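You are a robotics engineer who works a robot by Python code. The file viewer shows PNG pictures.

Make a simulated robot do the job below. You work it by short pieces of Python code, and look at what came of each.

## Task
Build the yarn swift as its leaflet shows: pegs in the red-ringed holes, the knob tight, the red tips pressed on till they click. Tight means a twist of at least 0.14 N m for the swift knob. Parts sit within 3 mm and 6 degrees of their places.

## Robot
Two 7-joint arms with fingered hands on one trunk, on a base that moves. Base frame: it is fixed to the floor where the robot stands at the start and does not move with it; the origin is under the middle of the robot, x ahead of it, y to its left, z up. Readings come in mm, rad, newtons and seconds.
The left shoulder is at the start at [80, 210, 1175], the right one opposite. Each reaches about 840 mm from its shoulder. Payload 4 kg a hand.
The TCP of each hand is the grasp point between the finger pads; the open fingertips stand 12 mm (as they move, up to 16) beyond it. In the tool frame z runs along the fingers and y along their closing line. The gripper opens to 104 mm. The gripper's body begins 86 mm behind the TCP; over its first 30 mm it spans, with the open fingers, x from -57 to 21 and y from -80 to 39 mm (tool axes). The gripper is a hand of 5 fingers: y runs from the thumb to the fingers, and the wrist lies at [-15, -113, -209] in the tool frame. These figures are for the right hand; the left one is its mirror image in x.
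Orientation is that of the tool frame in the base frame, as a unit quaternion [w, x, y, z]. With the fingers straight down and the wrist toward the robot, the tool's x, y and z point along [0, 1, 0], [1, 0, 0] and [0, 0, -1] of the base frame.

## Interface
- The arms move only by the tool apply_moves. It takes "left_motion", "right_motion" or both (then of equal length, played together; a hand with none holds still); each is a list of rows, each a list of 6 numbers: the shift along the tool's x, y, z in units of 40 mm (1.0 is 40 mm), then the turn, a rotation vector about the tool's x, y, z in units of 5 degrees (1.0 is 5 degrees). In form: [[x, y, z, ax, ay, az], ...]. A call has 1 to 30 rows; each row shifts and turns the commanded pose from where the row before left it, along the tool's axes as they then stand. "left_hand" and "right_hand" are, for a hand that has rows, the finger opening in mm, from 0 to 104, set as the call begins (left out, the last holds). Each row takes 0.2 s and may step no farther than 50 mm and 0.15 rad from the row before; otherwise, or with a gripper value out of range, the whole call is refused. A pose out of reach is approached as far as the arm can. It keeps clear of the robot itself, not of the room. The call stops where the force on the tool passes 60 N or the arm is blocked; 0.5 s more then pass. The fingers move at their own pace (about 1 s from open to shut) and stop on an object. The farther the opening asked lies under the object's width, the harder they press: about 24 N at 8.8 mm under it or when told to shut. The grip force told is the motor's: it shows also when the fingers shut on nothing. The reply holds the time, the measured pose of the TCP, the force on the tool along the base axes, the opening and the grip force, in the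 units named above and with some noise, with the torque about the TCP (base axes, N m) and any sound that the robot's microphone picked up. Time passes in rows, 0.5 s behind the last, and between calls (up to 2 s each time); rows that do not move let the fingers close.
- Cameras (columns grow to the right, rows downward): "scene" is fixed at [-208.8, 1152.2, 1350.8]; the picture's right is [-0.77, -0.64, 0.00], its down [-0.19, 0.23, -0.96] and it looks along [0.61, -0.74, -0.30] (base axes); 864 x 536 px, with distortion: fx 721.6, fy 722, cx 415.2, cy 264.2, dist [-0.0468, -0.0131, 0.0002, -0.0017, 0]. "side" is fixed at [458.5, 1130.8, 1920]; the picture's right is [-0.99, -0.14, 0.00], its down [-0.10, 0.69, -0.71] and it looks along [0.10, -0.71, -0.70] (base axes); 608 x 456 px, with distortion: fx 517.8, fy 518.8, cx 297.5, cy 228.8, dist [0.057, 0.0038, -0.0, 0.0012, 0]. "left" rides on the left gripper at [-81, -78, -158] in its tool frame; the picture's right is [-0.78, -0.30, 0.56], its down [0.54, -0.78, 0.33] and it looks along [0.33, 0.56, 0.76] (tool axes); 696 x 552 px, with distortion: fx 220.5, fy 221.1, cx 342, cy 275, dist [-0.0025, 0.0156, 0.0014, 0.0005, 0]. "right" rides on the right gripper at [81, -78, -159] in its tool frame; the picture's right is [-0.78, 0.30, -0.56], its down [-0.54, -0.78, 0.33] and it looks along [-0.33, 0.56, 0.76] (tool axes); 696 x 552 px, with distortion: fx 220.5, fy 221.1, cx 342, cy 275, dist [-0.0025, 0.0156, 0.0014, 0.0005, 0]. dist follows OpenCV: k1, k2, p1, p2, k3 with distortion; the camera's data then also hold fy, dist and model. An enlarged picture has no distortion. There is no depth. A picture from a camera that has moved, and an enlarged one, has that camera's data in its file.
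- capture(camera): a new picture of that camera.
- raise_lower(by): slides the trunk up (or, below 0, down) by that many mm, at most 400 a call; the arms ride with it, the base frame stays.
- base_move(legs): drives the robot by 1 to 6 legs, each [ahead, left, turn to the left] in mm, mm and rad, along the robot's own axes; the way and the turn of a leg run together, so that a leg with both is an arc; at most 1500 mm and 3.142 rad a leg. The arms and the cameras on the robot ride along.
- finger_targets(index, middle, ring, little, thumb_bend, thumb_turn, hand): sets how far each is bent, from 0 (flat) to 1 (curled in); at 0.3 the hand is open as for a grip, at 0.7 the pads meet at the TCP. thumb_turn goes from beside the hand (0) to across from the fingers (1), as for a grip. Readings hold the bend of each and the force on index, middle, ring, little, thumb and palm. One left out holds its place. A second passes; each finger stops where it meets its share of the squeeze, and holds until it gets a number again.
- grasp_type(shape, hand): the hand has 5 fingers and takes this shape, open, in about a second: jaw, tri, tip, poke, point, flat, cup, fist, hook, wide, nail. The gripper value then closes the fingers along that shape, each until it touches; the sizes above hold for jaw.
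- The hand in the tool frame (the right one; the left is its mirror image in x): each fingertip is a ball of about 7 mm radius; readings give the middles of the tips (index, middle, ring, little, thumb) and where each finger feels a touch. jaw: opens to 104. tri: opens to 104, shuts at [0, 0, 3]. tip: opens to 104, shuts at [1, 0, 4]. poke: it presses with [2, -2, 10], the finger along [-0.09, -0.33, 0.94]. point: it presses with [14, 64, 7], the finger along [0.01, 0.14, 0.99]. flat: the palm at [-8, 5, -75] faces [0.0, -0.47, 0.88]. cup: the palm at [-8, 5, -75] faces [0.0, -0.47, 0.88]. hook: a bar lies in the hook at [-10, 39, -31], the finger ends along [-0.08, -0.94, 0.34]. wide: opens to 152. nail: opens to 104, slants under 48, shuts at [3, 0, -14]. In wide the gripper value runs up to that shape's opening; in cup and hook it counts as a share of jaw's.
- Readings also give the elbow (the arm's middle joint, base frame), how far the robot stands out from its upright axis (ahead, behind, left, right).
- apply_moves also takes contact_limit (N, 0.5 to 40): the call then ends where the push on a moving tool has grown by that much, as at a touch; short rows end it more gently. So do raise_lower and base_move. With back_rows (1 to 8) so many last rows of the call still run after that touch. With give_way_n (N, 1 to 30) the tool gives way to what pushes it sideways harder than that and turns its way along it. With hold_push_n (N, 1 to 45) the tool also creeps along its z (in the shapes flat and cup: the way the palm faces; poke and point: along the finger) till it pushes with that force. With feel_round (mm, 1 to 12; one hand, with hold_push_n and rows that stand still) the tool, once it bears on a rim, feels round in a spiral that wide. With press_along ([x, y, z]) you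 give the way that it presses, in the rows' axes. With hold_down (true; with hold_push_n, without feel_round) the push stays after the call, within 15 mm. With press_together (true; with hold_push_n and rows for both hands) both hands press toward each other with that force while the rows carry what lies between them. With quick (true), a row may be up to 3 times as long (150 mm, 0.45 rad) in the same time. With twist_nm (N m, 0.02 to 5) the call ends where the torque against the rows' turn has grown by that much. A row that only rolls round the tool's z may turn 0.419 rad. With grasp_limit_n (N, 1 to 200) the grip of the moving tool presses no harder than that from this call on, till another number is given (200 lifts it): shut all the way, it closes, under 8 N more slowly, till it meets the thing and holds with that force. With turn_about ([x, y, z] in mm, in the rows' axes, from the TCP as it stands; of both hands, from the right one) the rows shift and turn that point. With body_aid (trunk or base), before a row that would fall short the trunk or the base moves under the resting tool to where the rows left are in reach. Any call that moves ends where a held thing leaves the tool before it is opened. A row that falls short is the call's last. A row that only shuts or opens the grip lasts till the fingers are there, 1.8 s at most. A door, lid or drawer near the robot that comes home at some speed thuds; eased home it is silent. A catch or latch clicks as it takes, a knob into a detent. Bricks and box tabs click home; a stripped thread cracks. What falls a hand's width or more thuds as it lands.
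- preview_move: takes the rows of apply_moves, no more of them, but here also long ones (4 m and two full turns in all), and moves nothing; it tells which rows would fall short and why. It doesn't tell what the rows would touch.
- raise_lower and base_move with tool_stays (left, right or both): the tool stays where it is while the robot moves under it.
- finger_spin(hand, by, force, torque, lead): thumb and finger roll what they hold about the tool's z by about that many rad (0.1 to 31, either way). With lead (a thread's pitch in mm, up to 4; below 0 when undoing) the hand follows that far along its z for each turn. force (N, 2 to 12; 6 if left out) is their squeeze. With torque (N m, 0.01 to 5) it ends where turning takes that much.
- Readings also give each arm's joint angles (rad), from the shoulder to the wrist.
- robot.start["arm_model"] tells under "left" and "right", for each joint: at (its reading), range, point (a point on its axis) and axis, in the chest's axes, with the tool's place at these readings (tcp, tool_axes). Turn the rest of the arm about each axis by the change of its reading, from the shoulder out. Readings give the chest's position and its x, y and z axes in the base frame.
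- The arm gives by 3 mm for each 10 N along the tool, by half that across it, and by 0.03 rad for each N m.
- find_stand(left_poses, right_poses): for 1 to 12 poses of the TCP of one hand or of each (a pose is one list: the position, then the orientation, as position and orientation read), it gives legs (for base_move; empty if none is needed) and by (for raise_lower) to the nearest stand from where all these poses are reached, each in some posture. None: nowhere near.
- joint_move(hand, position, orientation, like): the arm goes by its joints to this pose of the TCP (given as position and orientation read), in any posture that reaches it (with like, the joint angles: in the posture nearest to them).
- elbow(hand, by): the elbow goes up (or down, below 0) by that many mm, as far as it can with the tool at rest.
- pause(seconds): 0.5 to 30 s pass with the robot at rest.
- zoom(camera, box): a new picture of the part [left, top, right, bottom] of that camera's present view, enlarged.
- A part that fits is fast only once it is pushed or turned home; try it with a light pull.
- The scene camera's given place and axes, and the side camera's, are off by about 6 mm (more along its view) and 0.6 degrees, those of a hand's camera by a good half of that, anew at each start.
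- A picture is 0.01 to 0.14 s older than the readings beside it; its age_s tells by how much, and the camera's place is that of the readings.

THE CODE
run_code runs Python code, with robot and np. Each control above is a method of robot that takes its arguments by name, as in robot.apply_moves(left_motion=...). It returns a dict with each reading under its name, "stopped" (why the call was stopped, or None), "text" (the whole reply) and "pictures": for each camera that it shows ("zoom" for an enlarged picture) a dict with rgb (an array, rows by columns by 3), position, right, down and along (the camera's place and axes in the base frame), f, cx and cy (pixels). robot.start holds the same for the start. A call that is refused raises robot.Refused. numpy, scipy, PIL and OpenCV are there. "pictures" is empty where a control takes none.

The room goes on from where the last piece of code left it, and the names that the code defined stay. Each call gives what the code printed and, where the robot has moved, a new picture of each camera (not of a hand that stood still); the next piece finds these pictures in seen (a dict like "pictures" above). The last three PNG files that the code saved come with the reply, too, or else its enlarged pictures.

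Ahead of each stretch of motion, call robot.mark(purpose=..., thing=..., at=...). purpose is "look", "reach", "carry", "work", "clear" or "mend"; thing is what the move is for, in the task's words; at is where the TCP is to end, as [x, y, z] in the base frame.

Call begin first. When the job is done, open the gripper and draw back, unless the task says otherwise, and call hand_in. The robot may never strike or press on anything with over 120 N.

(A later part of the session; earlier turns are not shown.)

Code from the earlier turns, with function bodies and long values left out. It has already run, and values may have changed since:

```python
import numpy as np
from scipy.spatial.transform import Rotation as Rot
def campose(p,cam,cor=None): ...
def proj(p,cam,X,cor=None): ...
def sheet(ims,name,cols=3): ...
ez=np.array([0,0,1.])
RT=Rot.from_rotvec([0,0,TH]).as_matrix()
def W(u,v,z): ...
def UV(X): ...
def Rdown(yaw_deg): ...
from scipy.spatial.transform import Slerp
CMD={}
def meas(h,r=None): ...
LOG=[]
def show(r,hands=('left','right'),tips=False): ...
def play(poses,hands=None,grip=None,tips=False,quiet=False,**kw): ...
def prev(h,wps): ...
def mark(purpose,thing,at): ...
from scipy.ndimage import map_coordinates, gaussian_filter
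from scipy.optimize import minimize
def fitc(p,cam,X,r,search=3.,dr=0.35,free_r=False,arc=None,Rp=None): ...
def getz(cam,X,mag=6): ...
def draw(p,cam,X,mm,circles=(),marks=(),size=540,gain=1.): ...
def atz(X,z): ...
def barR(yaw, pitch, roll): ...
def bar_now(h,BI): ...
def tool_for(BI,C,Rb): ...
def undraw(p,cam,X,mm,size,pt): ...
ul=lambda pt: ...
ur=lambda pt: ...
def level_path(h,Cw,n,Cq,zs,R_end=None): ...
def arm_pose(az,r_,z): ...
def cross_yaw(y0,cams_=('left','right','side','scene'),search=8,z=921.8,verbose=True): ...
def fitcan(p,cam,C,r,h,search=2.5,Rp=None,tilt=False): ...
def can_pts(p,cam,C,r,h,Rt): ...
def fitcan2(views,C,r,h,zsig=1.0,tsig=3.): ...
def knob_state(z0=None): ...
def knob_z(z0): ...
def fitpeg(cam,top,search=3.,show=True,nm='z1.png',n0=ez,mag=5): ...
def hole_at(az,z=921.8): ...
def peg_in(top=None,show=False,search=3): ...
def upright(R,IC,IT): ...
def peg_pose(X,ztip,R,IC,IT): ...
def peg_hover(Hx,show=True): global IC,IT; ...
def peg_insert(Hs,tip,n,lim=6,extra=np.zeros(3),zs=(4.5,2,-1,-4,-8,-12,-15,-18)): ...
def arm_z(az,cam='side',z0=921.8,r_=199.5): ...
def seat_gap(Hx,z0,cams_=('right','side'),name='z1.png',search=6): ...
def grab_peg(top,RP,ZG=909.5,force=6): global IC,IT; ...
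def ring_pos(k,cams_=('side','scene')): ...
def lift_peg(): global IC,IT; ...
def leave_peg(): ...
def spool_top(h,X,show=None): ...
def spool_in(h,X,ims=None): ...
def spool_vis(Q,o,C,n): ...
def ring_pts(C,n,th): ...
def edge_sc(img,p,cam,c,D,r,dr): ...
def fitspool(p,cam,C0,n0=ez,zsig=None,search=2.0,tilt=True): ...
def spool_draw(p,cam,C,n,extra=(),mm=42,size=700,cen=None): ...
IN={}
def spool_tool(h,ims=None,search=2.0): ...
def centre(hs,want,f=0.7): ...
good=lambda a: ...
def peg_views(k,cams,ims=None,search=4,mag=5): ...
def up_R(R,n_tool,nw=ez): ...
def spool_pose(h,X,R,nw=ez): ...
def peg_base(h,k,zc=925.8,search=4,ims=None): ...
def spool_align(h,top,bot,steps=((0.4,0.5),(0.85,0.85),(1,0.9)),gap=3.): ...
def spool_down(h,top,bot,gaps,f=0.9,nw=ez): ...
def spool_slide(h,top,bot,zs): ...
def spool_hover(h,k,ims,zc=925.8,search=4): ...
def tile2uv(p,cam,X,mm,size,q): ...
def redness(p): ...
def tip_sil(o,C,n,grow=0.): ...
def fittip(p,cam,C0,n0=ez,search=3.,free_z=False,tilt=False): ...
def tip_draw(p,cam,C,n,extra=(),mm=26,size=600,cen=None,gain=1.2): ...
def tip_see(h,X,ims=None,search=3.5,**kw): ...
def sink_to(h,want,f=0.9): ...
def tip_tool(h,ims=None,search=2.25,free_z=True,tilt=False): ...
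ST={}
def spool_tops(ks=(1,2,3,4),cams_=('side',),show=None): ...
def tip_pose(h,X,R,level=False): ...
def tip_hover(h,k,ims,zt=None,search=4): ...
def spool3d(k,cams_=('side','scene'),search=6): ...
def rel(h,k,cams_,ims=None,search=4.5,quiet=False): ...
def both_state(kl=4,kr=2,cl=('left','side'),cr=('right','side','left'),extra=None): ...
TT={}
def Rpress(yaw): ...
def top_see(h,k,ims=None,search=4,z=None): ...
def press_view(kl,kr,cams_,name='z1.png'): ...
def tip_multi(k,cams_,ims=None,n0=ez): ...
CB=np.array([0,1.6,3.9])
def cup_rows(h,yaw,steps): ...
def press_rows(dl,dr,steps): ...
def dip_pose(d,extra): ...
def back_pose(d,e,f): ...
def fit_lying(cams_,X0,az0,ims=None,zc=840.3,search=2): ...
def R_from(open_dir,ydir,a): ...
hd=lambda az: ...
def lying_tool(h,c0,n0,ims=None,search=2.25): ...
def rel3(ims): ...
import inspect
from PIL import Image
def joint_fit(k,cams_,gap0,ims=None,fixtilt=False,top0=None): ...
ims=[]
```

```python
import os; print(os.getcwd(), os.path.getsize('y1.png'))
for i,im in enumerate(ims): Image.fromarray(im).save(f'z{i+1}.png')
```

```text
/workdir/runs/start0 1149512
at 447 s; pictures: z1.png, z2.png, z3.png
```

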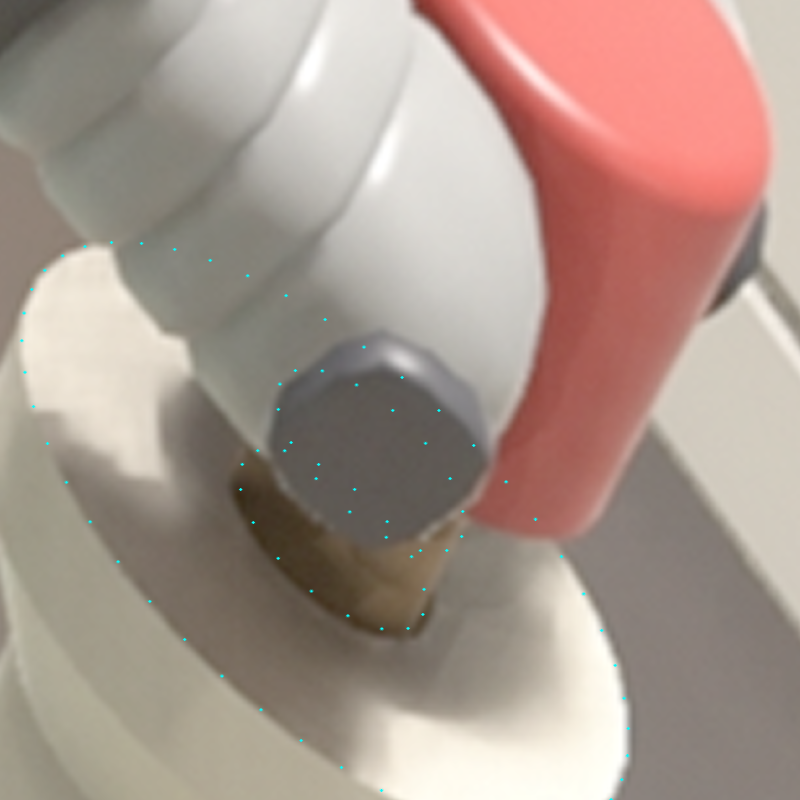

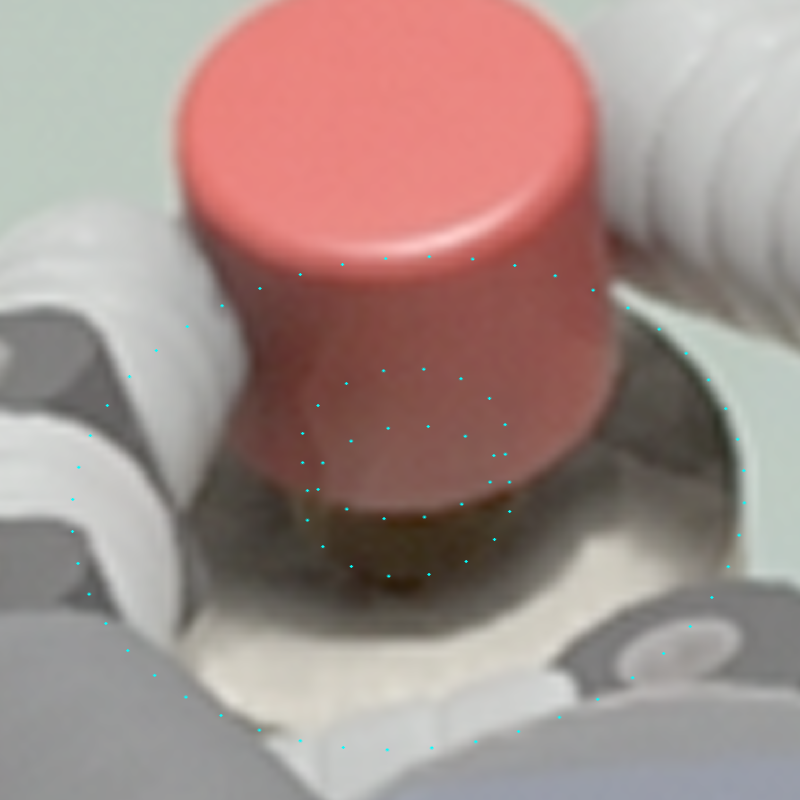

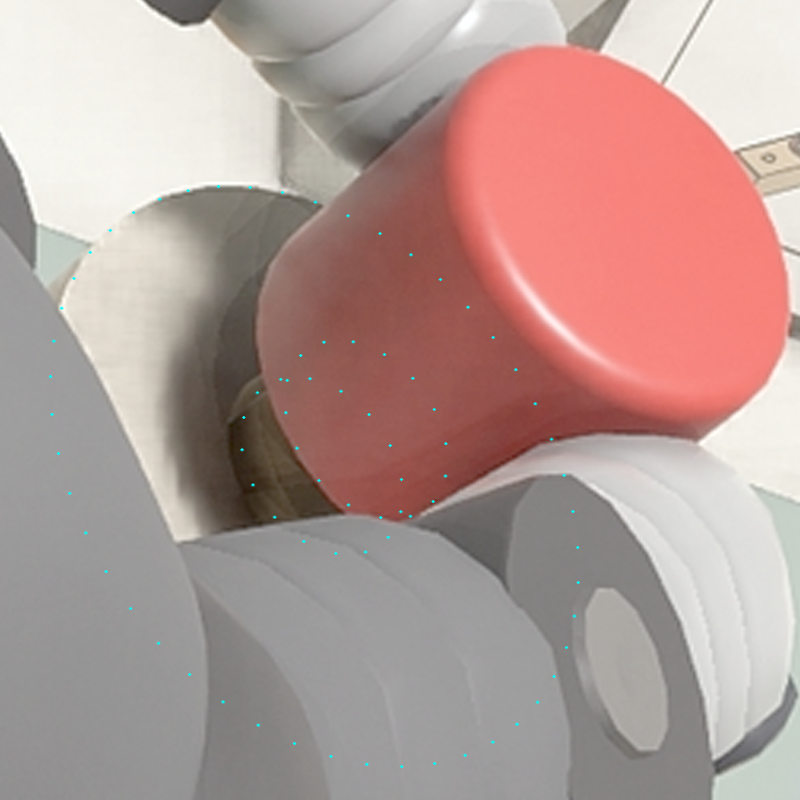

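```python
P0,R0=CMD['left']
mark('carry','red tip',P0+W(0.7,0.8,-0.8))
rows=[(P0+W(a,b,c),R0) for a,b,c in((0.3,0.3,1.2),(0.7,0.8,1.2),(0.7,0.8,0.3),(0.7,0.8,-0.8),(0.7,0.8,-0.8),(0.7,0.8,-0.8))]
r=play({'left':rows},contact_limit=3,tips=True)
show(r,('right',))
ims=[]; x=joint_fit(3,('right','side'),9.5,ims); sheet(ims,'z1.png')
```

```text
* left_mean force : [0.29, 0.14, 1.38]
  * left_touch : [[-0.2, 7.9, 3.0], None, None, None, [-0.9, -11.7, 2.0]]
  * right_mean force : [-0.08, 0.27, 1.16]
  * right_touch : [None, [-4.4, 6.0, 11.2], None, None, None]
  * left joints allow a turn about the tool's z of : [0.175, -2.793]
left t=448.5 uvz=[ 725.04  125.32 1003.5 ] yaw=18.0 tilt=[ 16.1 -51.9] err=[-0.58 -0.92  1.32] rerr=[0.07 0.14 0.01]
   F=[ 0.25 -0.68  0.5 ] M=[-0.017, -0.027, -0.02] gap=18.0 grip=3.1 ff=[2.2, 0.0, 0.0, 0.0, 2.2, 0.0] elbow=[296. 389. 951.] q=[ 1.03  0.74 -1.19  1.67  1.14 -0.66  1.  ] chest z=1176.0
   tips [[-0.7, 13.2, 4.2], [7.6, -3.1, -55.2], [24.7, -5.6, -62.3], [36.7, -7.2, -67.1], [-1.3, -16.9, 2.8]] bend [0.65, 0.98, 1.0, 1.0, 0.62, 1.0]
  * left_mean force : [0.29, 0.14, 1.38]
  * left_touch : [[-0.2, 7.9, 3.0], None, None, None, [-0.9, -11.7, 2.0]]
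  * right_mean force : [-0.08, 0.27, 1.16]
  * right_touch : [None, [-4.4, 6.0, 11.2], None, None, None]
  * left joints allow a turn about the tool's z of : [0.175, -2.793]
right t=448.5 uvz=[ 495.83 -115.62 1021.7 ] yaw=19.8 tilt=[-0.22 -0.42] err=[ 0.63  2.06 -1.5 ] rerr=[ 0.  0. -0.]
   F=[-0.53 -0.49  1.1 ] M=[-0.005, 0.022, 0.01] gap=3.7 grip=0.1 ff=[0.2, 0.7, 0.1, 0.0, 0.3, 0.0] elbow=[ 360. -466. 1216.] q=[ 0.96  1.72 -1.31  2.33  1.29 -1.34  1.1 ] chest z=1176.0
right spool [724.8 121.3 986.9] 2.39
side spool [725.  121.1 986.9] 1.67
3 bottom off [-1.05 -0.07] gap 9.8 tilt deg [2.  2.2] score 0.27
at 449 s; pictures: scene, side, z1.png
```

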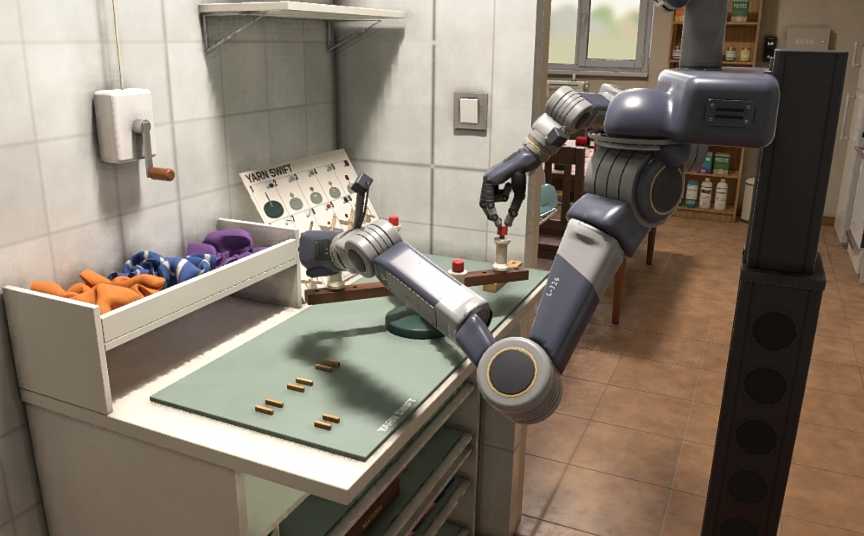

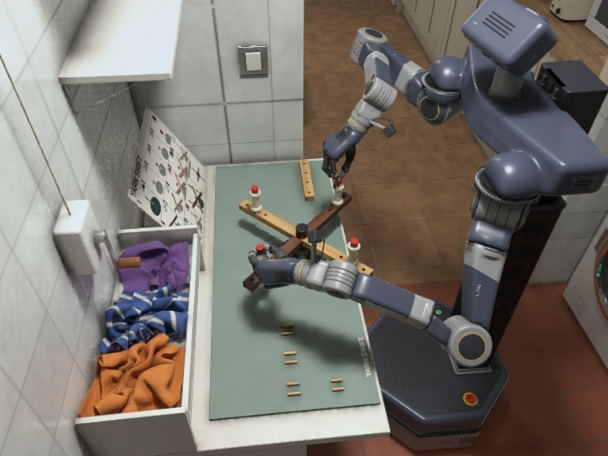

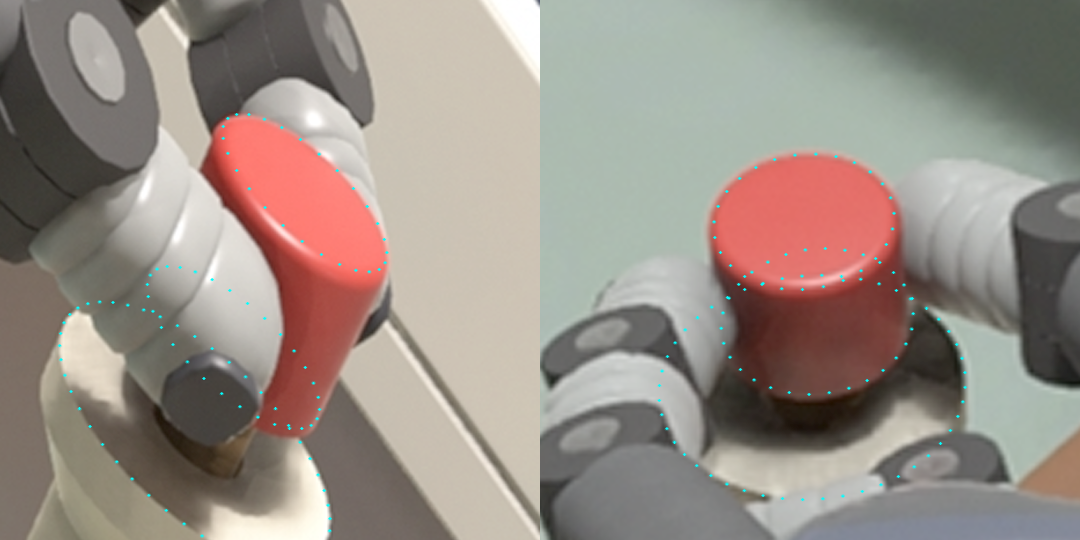

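```python
ims=[]
for cam,arc in(('right',None),('side',None),('left',(-30,70))):
    p=getz(cam,ST[3]+6*ez,6)
    A,s,_=fitc(p,cam,ST[3],[16],search=5,arc=arc); print(cam,UV(A),s)
    ims.append(draw(p,cam,A+9*ez,21,[(A,16),(A,4.9),(A+9.8*ez,10),(A+25.8*ez,9.3)],size=800,gain=1.8))
for i,im in enumerate(ims): Image.fromarray(im).save(f'z{i+1}.png')
old=dict(IN); print(IN['left']); tip_tool('left',None,tilt=True); NEW=IN['left']; IN.update(old)
print('H1'); x1=joint_fit(1,('side','scene'),8.5)
```

```text
right [724.83 121.3  986.9 ] 2.404678000511342
side [725.06 121.   986.9 ] 1.6703531827564586
left [725.21 121.25 986.9 ] 2.6597706735737052
(array([-8.28, -2.02,  0.68]), array([-0.95, -0.04, -0.32]))
left tip top in tool [-9.11 -0.86  2.04] bottom [ 6.12 -0.68  6.96] world tilt [ 1.9 -0. ] 0.34
H1
side spool [ 495.1 -115.4  986.9] 1.86
scene spool [ 494.9 -115.   986.9] 1.55
1 bottom off [0.31 0.2 ] gap 8.6 tilt deg [ 2.2 -8.9] score 0.15
at 449 s; pictures: z1.png, z2.png, z3.png
```

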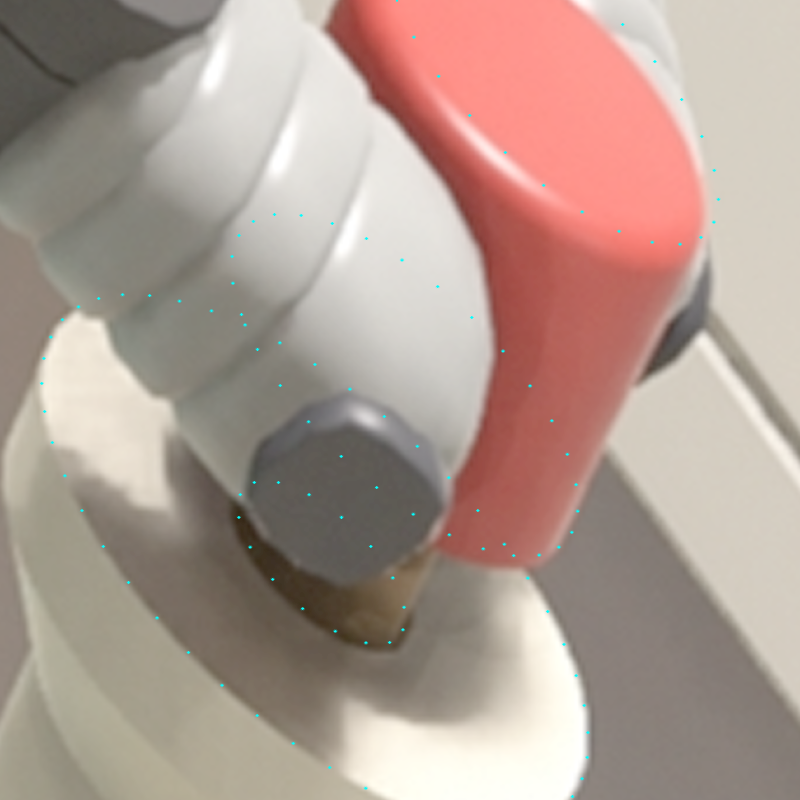

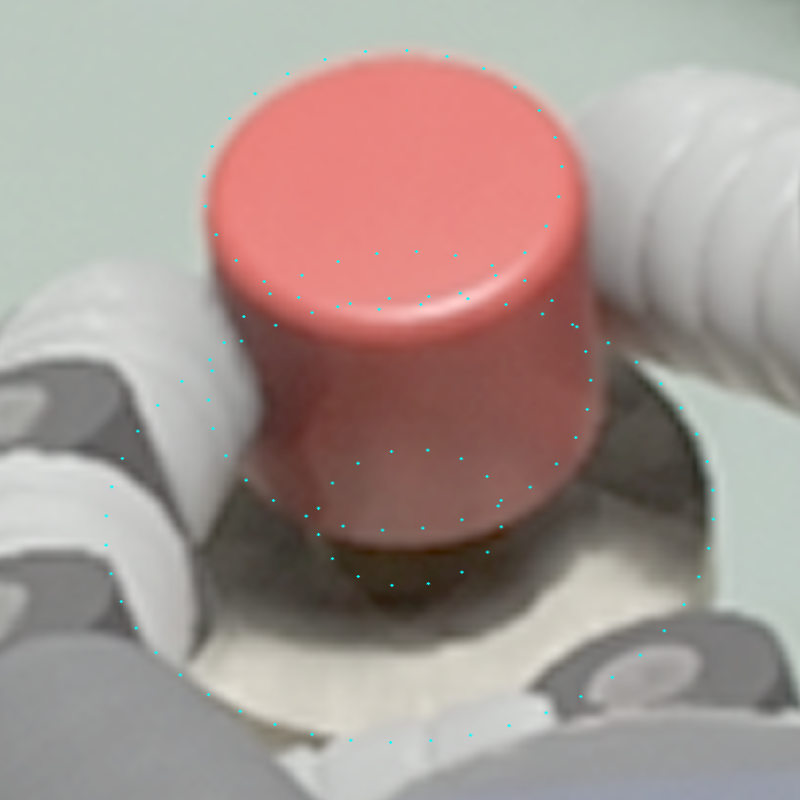

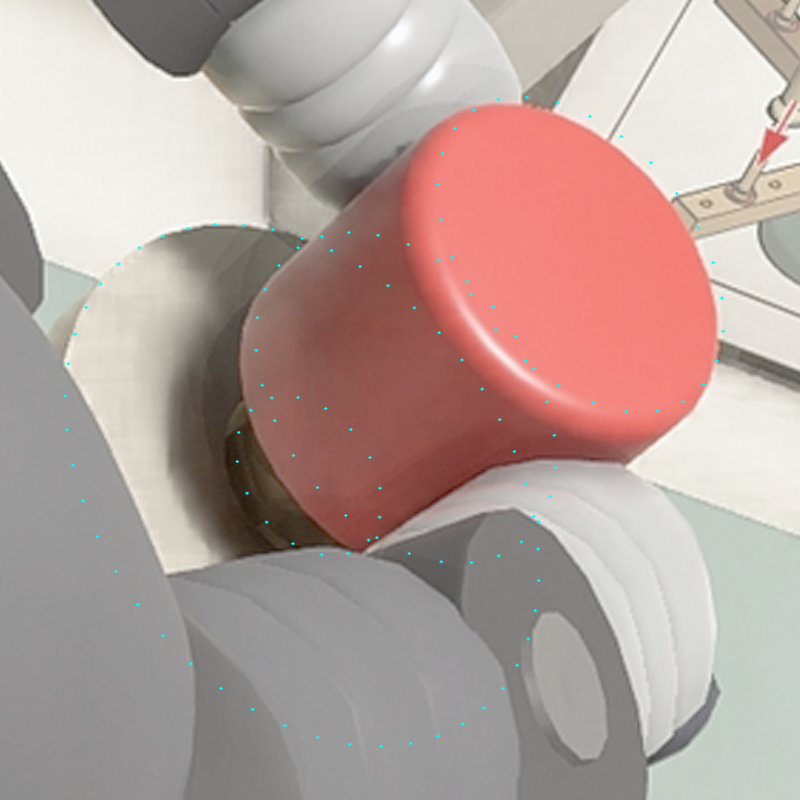

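```python
src=inspect.getsource(joint_fit).replace("fitc(p,cam,ST[k],[16],search=5)","fitc(p,cam,ST[k],[16],search=5,arc=(arcs or {}).get(cam))").replace("top0=None","arcs=None")
exec(src)
ims=[]; x=joint_fit(3,('right','side','left'),9,ims,arcs={'left':(-30,70)})
for cam in('right','side','scene'):
    p=getz(cam,ST[1]+10*ez,6); A,s,_=fitc(p,cam,ST[1],[16],search=5); print(cam,UV(A),s)
    ims.append(draw(p,cam,A+12*ez,28,[(A,16),(A+8.5*ez,10),(A+24.3*ez,9.3)],size=540,gain=1.5))
sheet(ims,'z1.png')
```

```text
right spool [724.8 121.3 986.9] 2.34
side spool [725.  121.1 986.9] 1.67
left spool [725.2 121.3 986.9] 2.73
3 bottom off [-0.91 -0.01] gap 9.76 tilt deg [1.6 2. ] score 0.29
right [ 496.03 -114.16  986.9 ] 2.847759655198043
side [ 495.12 -115.42  986.9 ] 1.8592420237151264
scene [ 494.93 -115.    986.9 ] 1.5534377206093692
at 449 s; pictures: z1.png
```

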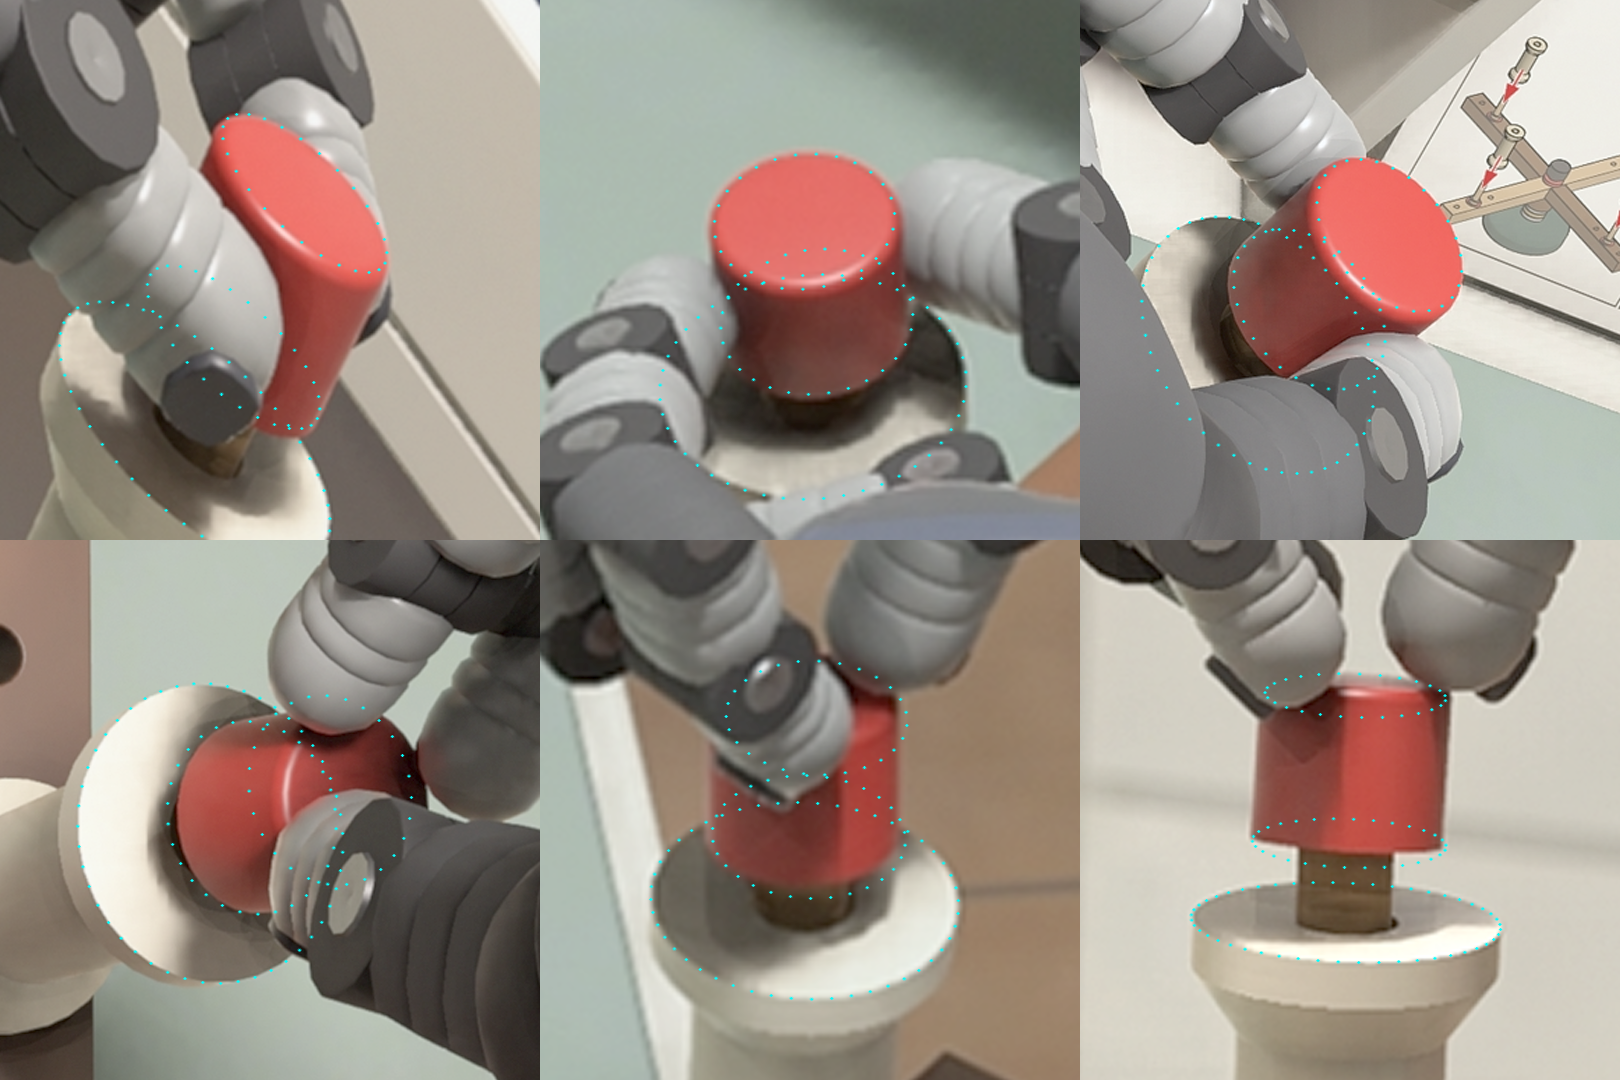

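```python
P0,R0=CMD['left']
mark('carry','red tip',P0+W(1.0,0.1,-0.4))
rows=[(P0+W(a,b,c),R0) for a,b,c in((0.5,0.0,1.0),(1.0,0.1,0.8),(1.0,0.1,-0.4),(1.0,0.1,-0.4),(1.0,0.1,-0.4))]
r=play({'left':rows},contact_limit=3,tips=True)
show(r,('right',))
ims=[]; x=joint_fit(3,('right','side','left'),9,ims,arcs={'left':(-30,70)})
x=joint_fit(1,('right','side','scene'),8.5,ims)
sheet(ims,'z1.png')
```

```text
* left_mean force : [-0.02, -0.42, 1.0]
  * left_touch : [[-1.5, 8.2, 2.8], None, None, None, [-1.7, -10.8, 2.7]]
  * right_mean force : [0.24, -0.12, 0.93]
  * right_touch : [None, [-3.6, 7.7, 12.3], None, None, [0.6, -8.8, 10.0]]
  * left joints allow a turn about the tool's z of : [0.175, -2.793]
left t=449.7 uvz=[ 725.43  125.22 1003.8 ] yaw=18.1 tilt=[ 16.23 -51.87] err=[-1.19 -1.11  2.02] rerr=[0.08 0.01 0.1 ]
   F=[ 0.46 -0.63  0.7 ] M=[0.019, 0.036, 0.04] gap=18.0 grip=3.0 ff=[2.3, 0.0, 0.0, 0.0, 2.2, 0.0] elbow=[296. 389. 949.] q=[ 1.02  0.75 -1.19  1.67  1.14 -0.66  1.  ] chest z=1176.0
   tips [[-1.3, 15.0, 4.4], [8.0, -3.4, -54.1], [24.7, -5.6, -62.3], [38.2, -5.9, -67.0], [-0.6, -16.6, 3.3]] bend [0.65, 0.97, 1.0, 1.0, 0.63, 1.0]
  * left_mean force : [-0.02, -0.42, 1.0]
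  * left_touch : [[-1.5, 8.2, 2.8], None, None, None, [-1.7, -10.8, 2.7]]
  * right_mean force : [0.24, -0.12, 0.93]
  * right_touch : [None, [-3.6, 7.7, 12.3], None, None, [0.6, -8.8, 10.0]]
  * left joints allow a turn about the tool's z of : [0.175, -2.793]
right t=449.7 uvz=[ 495.83 -115.62 1021.8 ] yaw=19.8 tilt=[-0.22 -0.42] err=[ 0.63  2.06 -1.4 ] rerr=[ 0.  0. -0.]
   F=[-0.07 -0.7   0.3 ] M=[-0.007, 0.012, 0.02] gap=4.2 grip=0.0 ff=[0.3, 0.3, 0.0, 0.0, 0.4, 0.0] elbow=[ 360. -466. 1216.] q=[ 0.96  1.72 -1.31  2.33  1.29 -1.34  1.1 ] chest z=1176.0
right spool [725.5 121.3 986.9] 2.33
side spool [725.6 121.1 986.9] 1.63
left spool [725.8 121.2 986.9] 2.71
3 bottom off [-0.9  -0.06] gap 9.77 tilt deg [1.  1.6] score 0.29
right spool [ 494.7 -113.5  986.9] 2.95
side spool [ 493.7 -114.8  986.9] 1.85
scene spool [ 493.5 -114.4  986.9] 1.44
1 bottom off [ 0.22 -0.34] gap 8.73 tilt deg [ 4.7 -7.6] score 0.17
at 450 s; pictures: scene, side, z1.png
```

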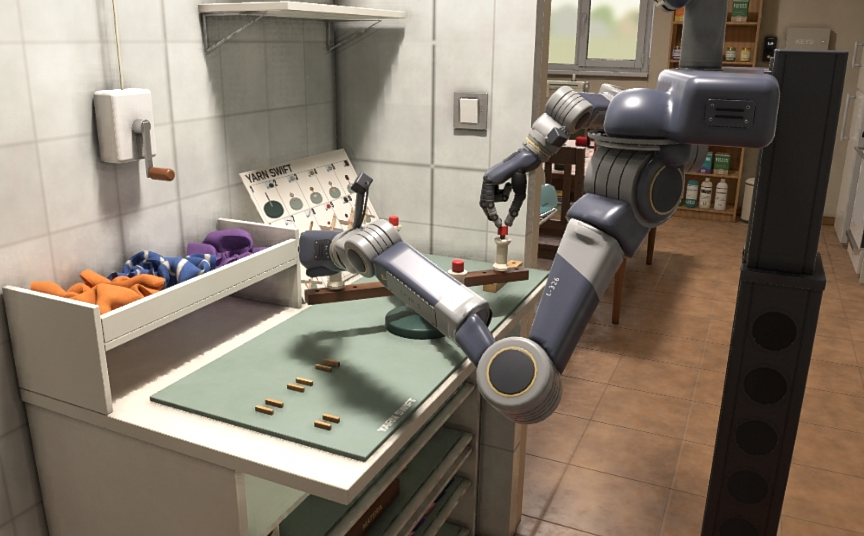

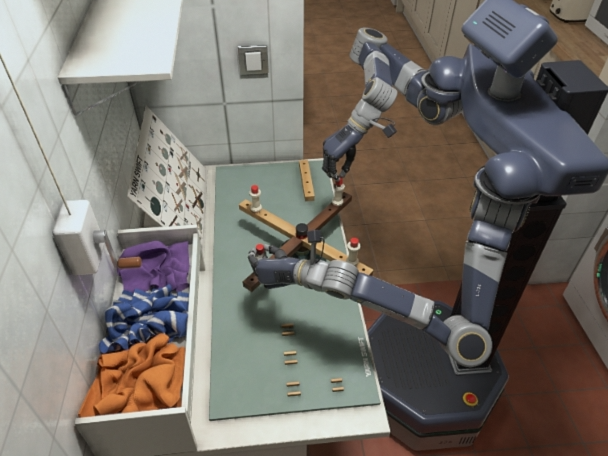

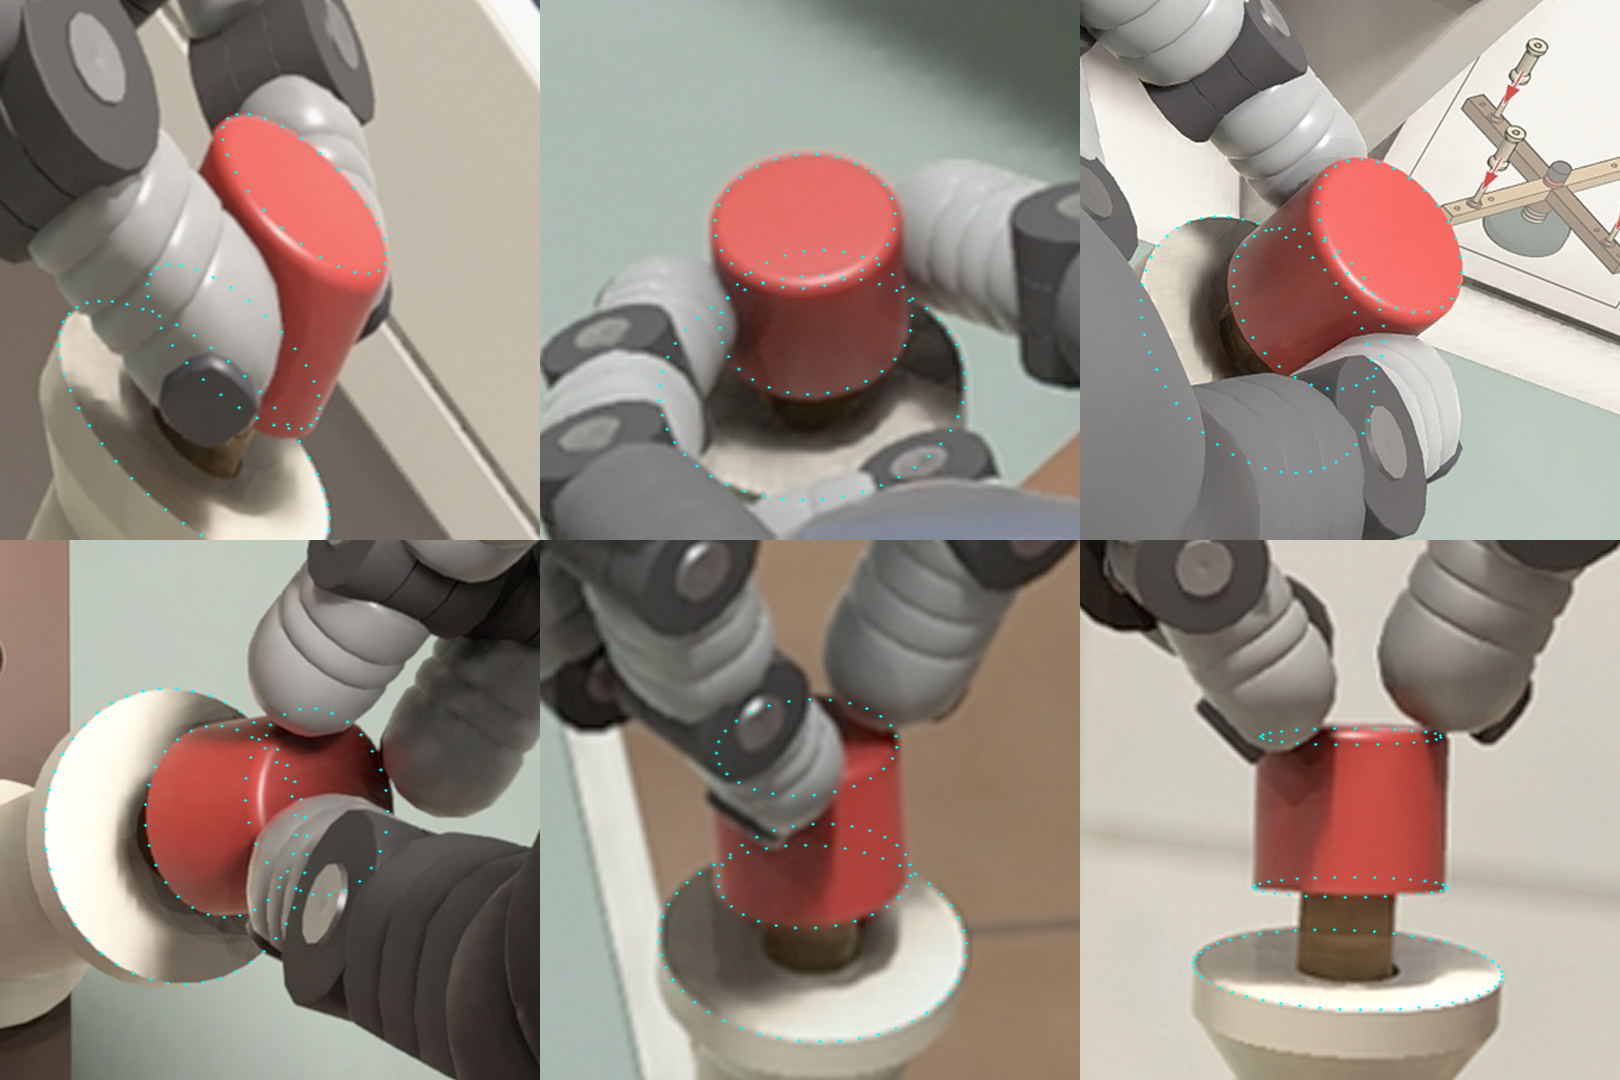

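```python
for e in LOG:
    if e['time_s']<330: continue
    for h in('left','right'):
        if e[h+'_shape']=='tri' and h+'_touch' in e:
            T=e[h+'_touch']; P,R=meas(h,e); z=RT.T@R[:,2]; y=RT.T@R[:,1]
            s=''
            if all(T[i] is not None for i in(0,1,4)):
                Q=np.array([T[i] for i in(0,1,4)]); a=np.linalg.solve(np.c_[Q[:,:2],np.ones(3)],Q[:,2]); s=f'plane {np.degrees(a[:2]).round(1)} z0 {a[2]:.1f}'
            F=e.get(h+'_mean force',e[h+'_wrist_force'])
            print(e['time_s'],h,UV(P).round(1),'yaw %.0f'%np.degrees(np.arctan2(y[1],y[0])),np.degrees(z[:2]).round(1),'F',UV(F).round(1),[e[h+'_finger forces'][i] for i in(0,1,4)],[T[i] for i in(0,1,4)],s,[e[h+'_fingertips'][i] for i in(0,1,4)],e.get('sound',''))
```

```text
332.5 right [726.9 122.2 987.2] yaw 33 [0.6 0.4] F [ 1.4 -0.  -0.5] [5.5, 4.0, 8.8] [[8.5, 12.4, 4.6], [-5.3, 11.1, 4.1], [2.0, -17.5, 2.6]] plane [1.8 3.5] z0 3.6 [[9.3, 17.1, 4.0], [-9.3, 15.6, 4.2], [1.0, -22.7, 3.6]] 
341.4 right [ 510.7 -402.4  889.3] yaw 6 [0.4 0.2] F [-0.1 -0.1  0.2] [6.3, 3.2, 9.8] [[9.1, 10.2, 4.0], [-5.6, 10.1, 4.5], [-0.2, -16.0, 3.6]] plane [-2.   1.6] z0 4.0 [[9.9, 16.3, 3.8], [-8.9, 13.7, 4.3], [-1.8, -22.3, 3.3]] 
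344.9 right [ 500.6 -116.7 1063.8] yaw 20 [-0.1  1.6] F [ 0.6 -0.7  0.1] [6.7, 3.2, 9.9] [[8.7, 12.2, 3.8], [-6.6, 10.5, 3.5], [-0.2, -16.9, 3.7]] plane [ 1.1 -0.2] z0 3.7 [[9.2, 15.9, 4.0], [-8.9, 13.7, 4.3], [-0.5, -21.7, 2.8]] 
346.5 right [ 502.  -115.2 1049.4] yaw 20 [-0.1  1.1] F [-0.2  0.6 -0.1] [6.7, 3.2, 10.0] [[8.7, 12.1, 4.2], [-5.8, 9.6, 4.2], [-0.6, -17.1, 2.8]] plane [-0.5  2.9] z0 3.7 [[9.2, 15.9, 4.0], [-8.9, 13.7, 4.3], [-0.5, -21.7, 2.8]] 
349.6 right [ 498.6 -117.6  987.1] yaw 20 [0.8 1.6] F [ 1.   0.7 -0.9] [6.7, 3.3, 9.9] [[9.0, 12.7, 4.1], [-5.7, 10.1, 3.9], [0.2, -17.0, 2.5]] plane [0.2 3. ] z0 3.4 [[9.2, 15.9, 4.0], [-8.9, 13.7, 4.3], [-0.5, -21.7, 2.8]] 
357.6 right [ 555.6 -223.5  845.3] yaw 23 [ 0.1 -0.1] F [ 0.2 -0.4  1.1] [0.6, 0.6, 1.2] [[5.4, 8.9, 4.9], [-4.9, 9.1, 4.6], [1.6, -9.9, 2.3]] plane [1.8 7.6] z0 3.6 [[8.6, 15.0, 5.1], [-8.8, 13.6, 5.7], [0.0, -16.1, 2.5]] 
358.4 left [625.7 415.3 846.9] yaw -4 [-0.1 -0.1] F [-0.  -0.3  0.2] [2.2, 3.0, 4.9] [[-4.7, 7.7, 3.7], [5.7, 8.9, 3.7], [-0.3, -8.9, 3.2]] plane [-0.2  1.7] z0 3.5 [[-7.7, 13.3, 3.2], [9.1, 14.1, 3.6], [-0.1, -14.9, 2.4]] 
358.4 right [ 555.7 -223.6  845.1] yaw 23 [ 0.1 -0.1] F [-0.2 -0.   0.4] [5.1, 4.7, 9.3] [[6.8, 8.7, 3.8], [-4.9, 7.8, 3.5], [1.7, -9.4, 2.8]] plane [1.3 2.8] z0 3.2 [[8.5, 13.3, 5.0], [-8.9, 11.8, 4.7], [0.2, -14.4, 3.0]] 
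360.6 right [ 596.7 -203.4 1011.3] yaw 21 [-0.2 -0.2] F [ 0.5 -0.5  0.7] [5.4, 4.9, 8.6] [[7.6, 8.8, 4.3], [-4.6, 7.7, 3.8], [1.1, -8.2, 3.0]] plane [2.  3.6] z0 3.5 [[8.5, 13.3, 5.0], [-8.0, 10.9, 4.1], [0.4, -14.2, 2.5]] 
362.4 right [ 596.6 -203.6 1011.3] yaw 21 [-0.2 -0.3] F [ 0.  -0.3 -0.3] [5.5, 4.9, 8.4] [[7.4, 9.2, 3.8], [-4.9, 8.2, 4.7], [1.4, -8.1, 2.6]] plane [-4.6  5.6] z0 3.5 [[8.5, 13.3, 5.0], [-8.0, 10.9, 4.1], [0.4, -14.2, 2.5]] 
364.9 right [ 729.3 -113.6 1020.4] yaw 18 [2.6 2.7] F [-0.9  0.3  0. ] [4.6, 2.2, 6.6] [[7.0, 7.9, 4.1], [-6.3, 7.9, 4.0], [1.0, -9.2, 2.6]] plane [0.4 4.9] z0 3.4 [[8.5, 13.3, 5.0], [-9.5, 12.1, 3.6], [0.4, -14.2, 2.5]] 
366.5 right [ 730.1 -111.4 1011.2] yaw 18 [2.8 2.9] F [ 0.3 -0.2  0.7] [4.6, 2.3, 6.6] [[6.8, 8.0, 3.8], [-5.7, 7.5, 4.3], [1.0, -10.4, 2.7]] plane [-2.5  4.2] z0 3.5 [[8.5, 13.3, 5.0], [-9.5, 12.1, 3.6], [0.4, -14.2, 2.5]] 
366.9 right [ 730.1 -111.4 1011. ] yaw 18 [2.8 2.9] F [-0.  -0.5  0.4] [4.5, 2.4, 6.5] [[7.4, 8.1, 2.9], [-5.6, 7.8, 4.2], [1.4, -8.9, 2.7]] plane [-5.8  2.7] z0 3.3 [[8.5, 13.3, 5.0], [-9.5, 12.1, 3.6], [0.4, -14.2, 2.5]] 
368.2 right [ 730.1 -111.5 1011.1] yaw 18 [2.8 2.9] F [ 0.2 -0.1  0.5] [4.7, 2.4, 6.6] [[7.6, 8.1, 4.3], [-5.8, 8.4, 3.9], [1.2, -8.7, 3.0]] plane [1.8 3.8] z0 3.5 [[8.5, 13.3, 5.0], [-9.5, 12.1, 3.6], [0.4, -14.2, 2.5]] 
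369.4 right [ 730.1 -111.5 1011.1] yaw 18 [2.8 2.9] F [0.5 0.5 0.6] [4.5, 2.3, 6.7] [[6.8, 7.8, 3.9], [-6.3, 8.0, 3.8], [0.6, -9.2, 3.1]] plane [0.5 2.5] z0 3.5 [[8.5, 13.3, 5.0], [-9.5, 12.1, 3.6], [0.4, -14.2, 2.5]] 
372.3 right [ 730.1 -111.7 1011.3] yaw 18 [2.8 2.9] F [ 0.4  0.1 -0.6] [4.6, 2.4, 6.6] [[6.7, 8.3, 4.2], [-6.5, 7.9, 4.8], [0.9, -9.5, 2.8]] plane [-2.8  5.4] z0 3.7 [[8.5, 13.3, 5.0], [-9.5, 12.1, 3.6], [0.4, -14.2, 2.5]] 
373.7 right [ 730.  -111.5 1011.6] yaw 18 [2.8 2.9] F [-0.9  0.3  0.6] [5.6, 3.0, 6.4] [[7.2, 7.4, 4.1], [-4.7, 7.1, 3.7], [1.5, -10.2, 3.3]] plane [1.9 2. ] z0 3.6 [[8.8, 12.1, 3.9], [-8.3, 11.0, 4.4], [1.0, -14.5, 3.0]] 
375.3 right [ 728.5 -111.8 1008.8] yaw 18 [2.8 2.9] F [-0.1  0.1  3.6] [6.8, 3.5, 9.1] [[7.5, 9.2, 4.1], [-6.3, 7.7, 4.2], [1.2, -9.4, 2.9]] plane [-0.8  4. ] z0 3.6 [[8.5, 13.0, 4.1], [-9.0, 10.0, 4.3], [0.9, -14.0, 3.4]] 
376.0 right [ 728.5 -111.8 1008.8] yaw 18 [2.8 2.9] F [-1.2 -0.5  3.6] [6.7, 3.5, 8.9] [[6.8, 9.3, 3.8], [-6.1, 7.9, 4.0], [1.5, -9.1, 3.4]] plane [-1.1  1.5] z0 3.7 [[8.5, 13.0, 4.1], [-9.0, 10.0, 4.3], [0.9, -14.0, 3.4]] 
377.8 right [ 728.5 -111.8 1008.7] yaw 18 [2.8 2.9] F [0.4 0.2 4. ] [6.4, 4.8, 8.4] [[5.8, 7.9, 4.6], [-5.1, 7.8, 4.5], [1.1, -9.2, 3.0]] plane [0.5 5.2] z0 3.8 [[8.5, 13.0, 4.1], [-8.1, 11.8, 4.0], [0.1, -14.9, 3.1]] 
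378.5 right [ 728.6 -111.9 1008.5] yaw 18 [2.8 2.9] F [ 0.1 -0.6  4.4] [6.2, 4.7, 8.3] [[6.8, 8.6, 4.3], [-5.3, 8.0, 3.5], [1.0, -10.4, 2.8]] plane [3.6 3.4] z0 3.4 [[8.5, 13.0, 4.1], [-8.1, 11.8, 4.0], [0.1, -14.9, 3.1]] 
401.8 left [ 490.6  116.9 1020.7] yaw -24 [-0.4 -0.3] F [0.7 0.1 2.4] [0.4, 2.2, 0.0] [[-6.6, 6.4, 9.8], [4.2, 6.4, 11.3], None]  [[-8.2, 9.2, 4.7], [8.0, 7.3, 3.3], [-0.5, -9.7, 3.7]] 
401.8 right [ 728.  -111.  1021.4] yaw 18 [-0.1  0.1] F [-0.2 -0.3  2.8] [0.2, 2.0, 1.0] [None, [-7.9, 5.4, 10.7], [0.9, -8.1, 9.5]]  [[9.0, 9.6, 4.6], [-9.4, 8.5, 4.1], [0.1, -11.0, 3.0]] 
403.9 left [ 490.5  114.8 1016.2] yaw -24 [-0.3 -0.4] F [-0.1  1.2  8.9] [1.6, 2.5, 4.9] [[-6.6, 6.3, 8.3], [5.4, 2.8, 9.9], [1.1, -8.2, 9.9]] plane [ 6.9 -2.7] z0 9.4 [[-9.0, 8.4, 2.3], [9.3, 5.7, 1.8], [1.6, -7.4, 1.8]] 
403.9 right [ 726.4 -111.4 1018.3] yaw 18 [0.2 0.2] F [0.4 0.6 7.3] [3.7, 2.0, 2.2] [[6.3, 7.2, 10.2], [-9.7, 0.9, 8.6], [-1.1, -7.2, 8.7]] plane [4.2 3.8] z0 9.3 [[8.9, 7.8, 3.7], [-9.0, 4.7, 1.0], [-0.2, -6.5, 1.0]] 
406.1 left [ 489.7  115.7 1012.3] yaw -24 [0. 0.] F [-0.3  1.3 15. ] [1.9, 5.8, 8.5] [[-5.5, 7.5, 8.1], [5.8, 1.1, 8.6], [0.9, -8.1, 9.2]] plane [ 0.3 -3.9] z0 8.6 [[-8.3, 9.3, 2.1], [8.7, 4.0, 1.4], [1.2, -7.8, 2.3]] 
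406.1 right [ 727.4 -110.2 1014.2] yaw 18 [0.4 0.3] F [ 0.9  0.4 13.4] [5.7, 4.7, 5.1] [[6.8, 6.0, 8.8], [-11.0, 2.1, 9.1], [-0.9, -6.9, 8.4]] plane [-1.6  2.7] z0 8.7 [[9.3, 7.3, 3.8], [-8.9, 4.7, 1.3], [-0.6, -7.0, 1.2]] 
446.8 right [ 495.8 -115.6 1021.8] yaw 20 [-0.2 -0.4] F [-0.1  0.1  1.3] [0.3, 0.5, 0.6] [[7.1, 4.8, 9.9], [-3.9, 6.8, 11.5], [1.3, -9.3, 10.4]] plane [-8.1  1.3] z0 10.8 [[8.2, 9.5, 3.9], [-9.0, 8.8, 3.5], [0.0, -9.9, 3.3]] 
448.5 right [ 495.8 -115.6 1021.7] yaw 20 [-0.2 -0.4] F [-0.   0.3  1.2] [0.2, 0.7, 0.3] [None, [-4.4, 6.0, 11.2], None]  [[8.8, 8.5, 4.6], [-9.3, 8.6, 3.0], [-0.6, -9.1, 3.6]] 
449.7 right [ 495.8 -115.6 1021.8] yaw 20 [-0.2 -0.4] F [ 0.2 -0.2  0.9] [0.3, 0.3, 0.4] [None, [-3.6, 7.7, 12.3], [0.6, -8.8, 10.0]]  [[8.8, 8.5, 4.6], [-8.9, 9.1, 4.1], [0.1, -9.6, 3.2]]
at 450 s; pictures: none, as the robot has not moved
```

```python
print(CB)
P0,R0=CMD['left']; TT[3]=W(724.8,121.0,1012.0)
def left_way(yaw):
    Rf=Rdown(yaw); sl=Slerp([0,1],Rot.from_matrix([R0,Rf])); Pf=atz(TT[3],1047)-Rf@np.array([0,1.6,0])
    return [(P0+W(-1,3,16),sl(0.08).as_matrix()),(Pf+W(0,2,-6),sl(0.55).as_matrix()),(Pf,Rf)]
for yaw in(10,0,-10,-20):
    print(yaw); prev('left',left_way(yaw)+[(left_way(yaw)[-1][0]-40*ez,Rdown(yaw))])
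```

```text
[0.  1.6 3.9]
10
0
-10
-20
at 450 s; pictures: scene, side
```

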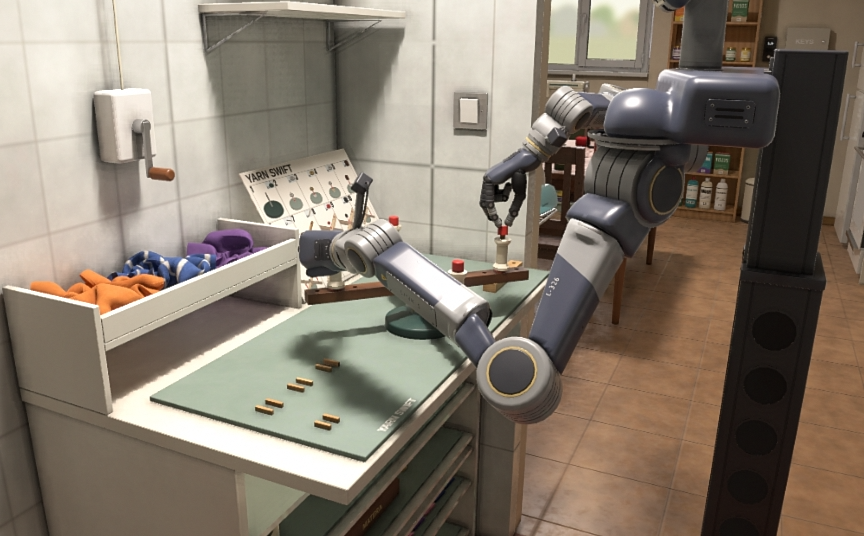

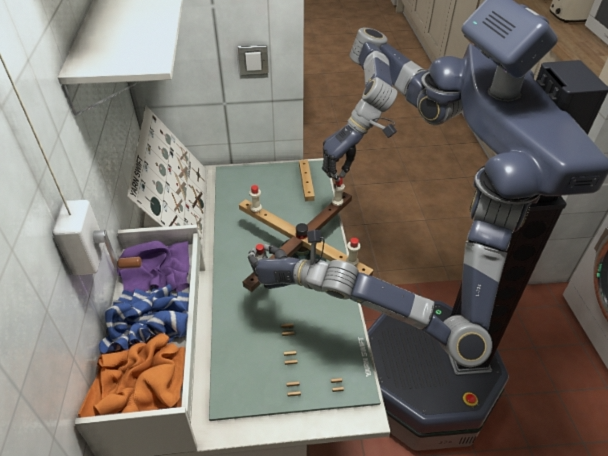

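```python
for yaw in(10,0,-10,-20):
    print(yaw, prev('left',left_way(yaw)+[(left_way(yaw)[-1][0]-40*ez,Rdown(yaw))])[:500])
```

```text
10 every row is in reach
left fingertips at the last pose, as now bent (base frame): [[687.0, 294.0, 1004.0], [667.0, 295.0, 1062.0], [657.0, 309.0, 1070.0], [653.0, 320.0, 1075.0], [658.0, 282.0, 1005.0]]
0 every row is in reach
left fingertips at the last pose, as now bent (base frame): [[687.0, 291.0, 1004.0], [668.0, 296.0, 1062.0], [661.0, 312.0, 1070.0], [658.0, 323.0, 1075.0], [657.0, 285.0, 1005.0]]
-10 every row is in reach
left fingertips at the last pose, as now bent (base frame): [[687.0, 289.0, 1004.0], [669.0, 297.0, 1062.0], [665.0, 314.0, 1070.0], [664.0, 326.0, 1075.0], [656.0, 288.0, 1005.0]]
-20 every row is in reach
left fingertips at the last pose, as now bent (base frame): [[687.0, 287.0, 1004.0], [671.0, 298.0, 1062.0], [669.0, 315.0, 1070.0], [671.0, 327.0, 1075.0], [656.0, 291.0, 1005.0]]
at 450 s; pictures: scene, side
```

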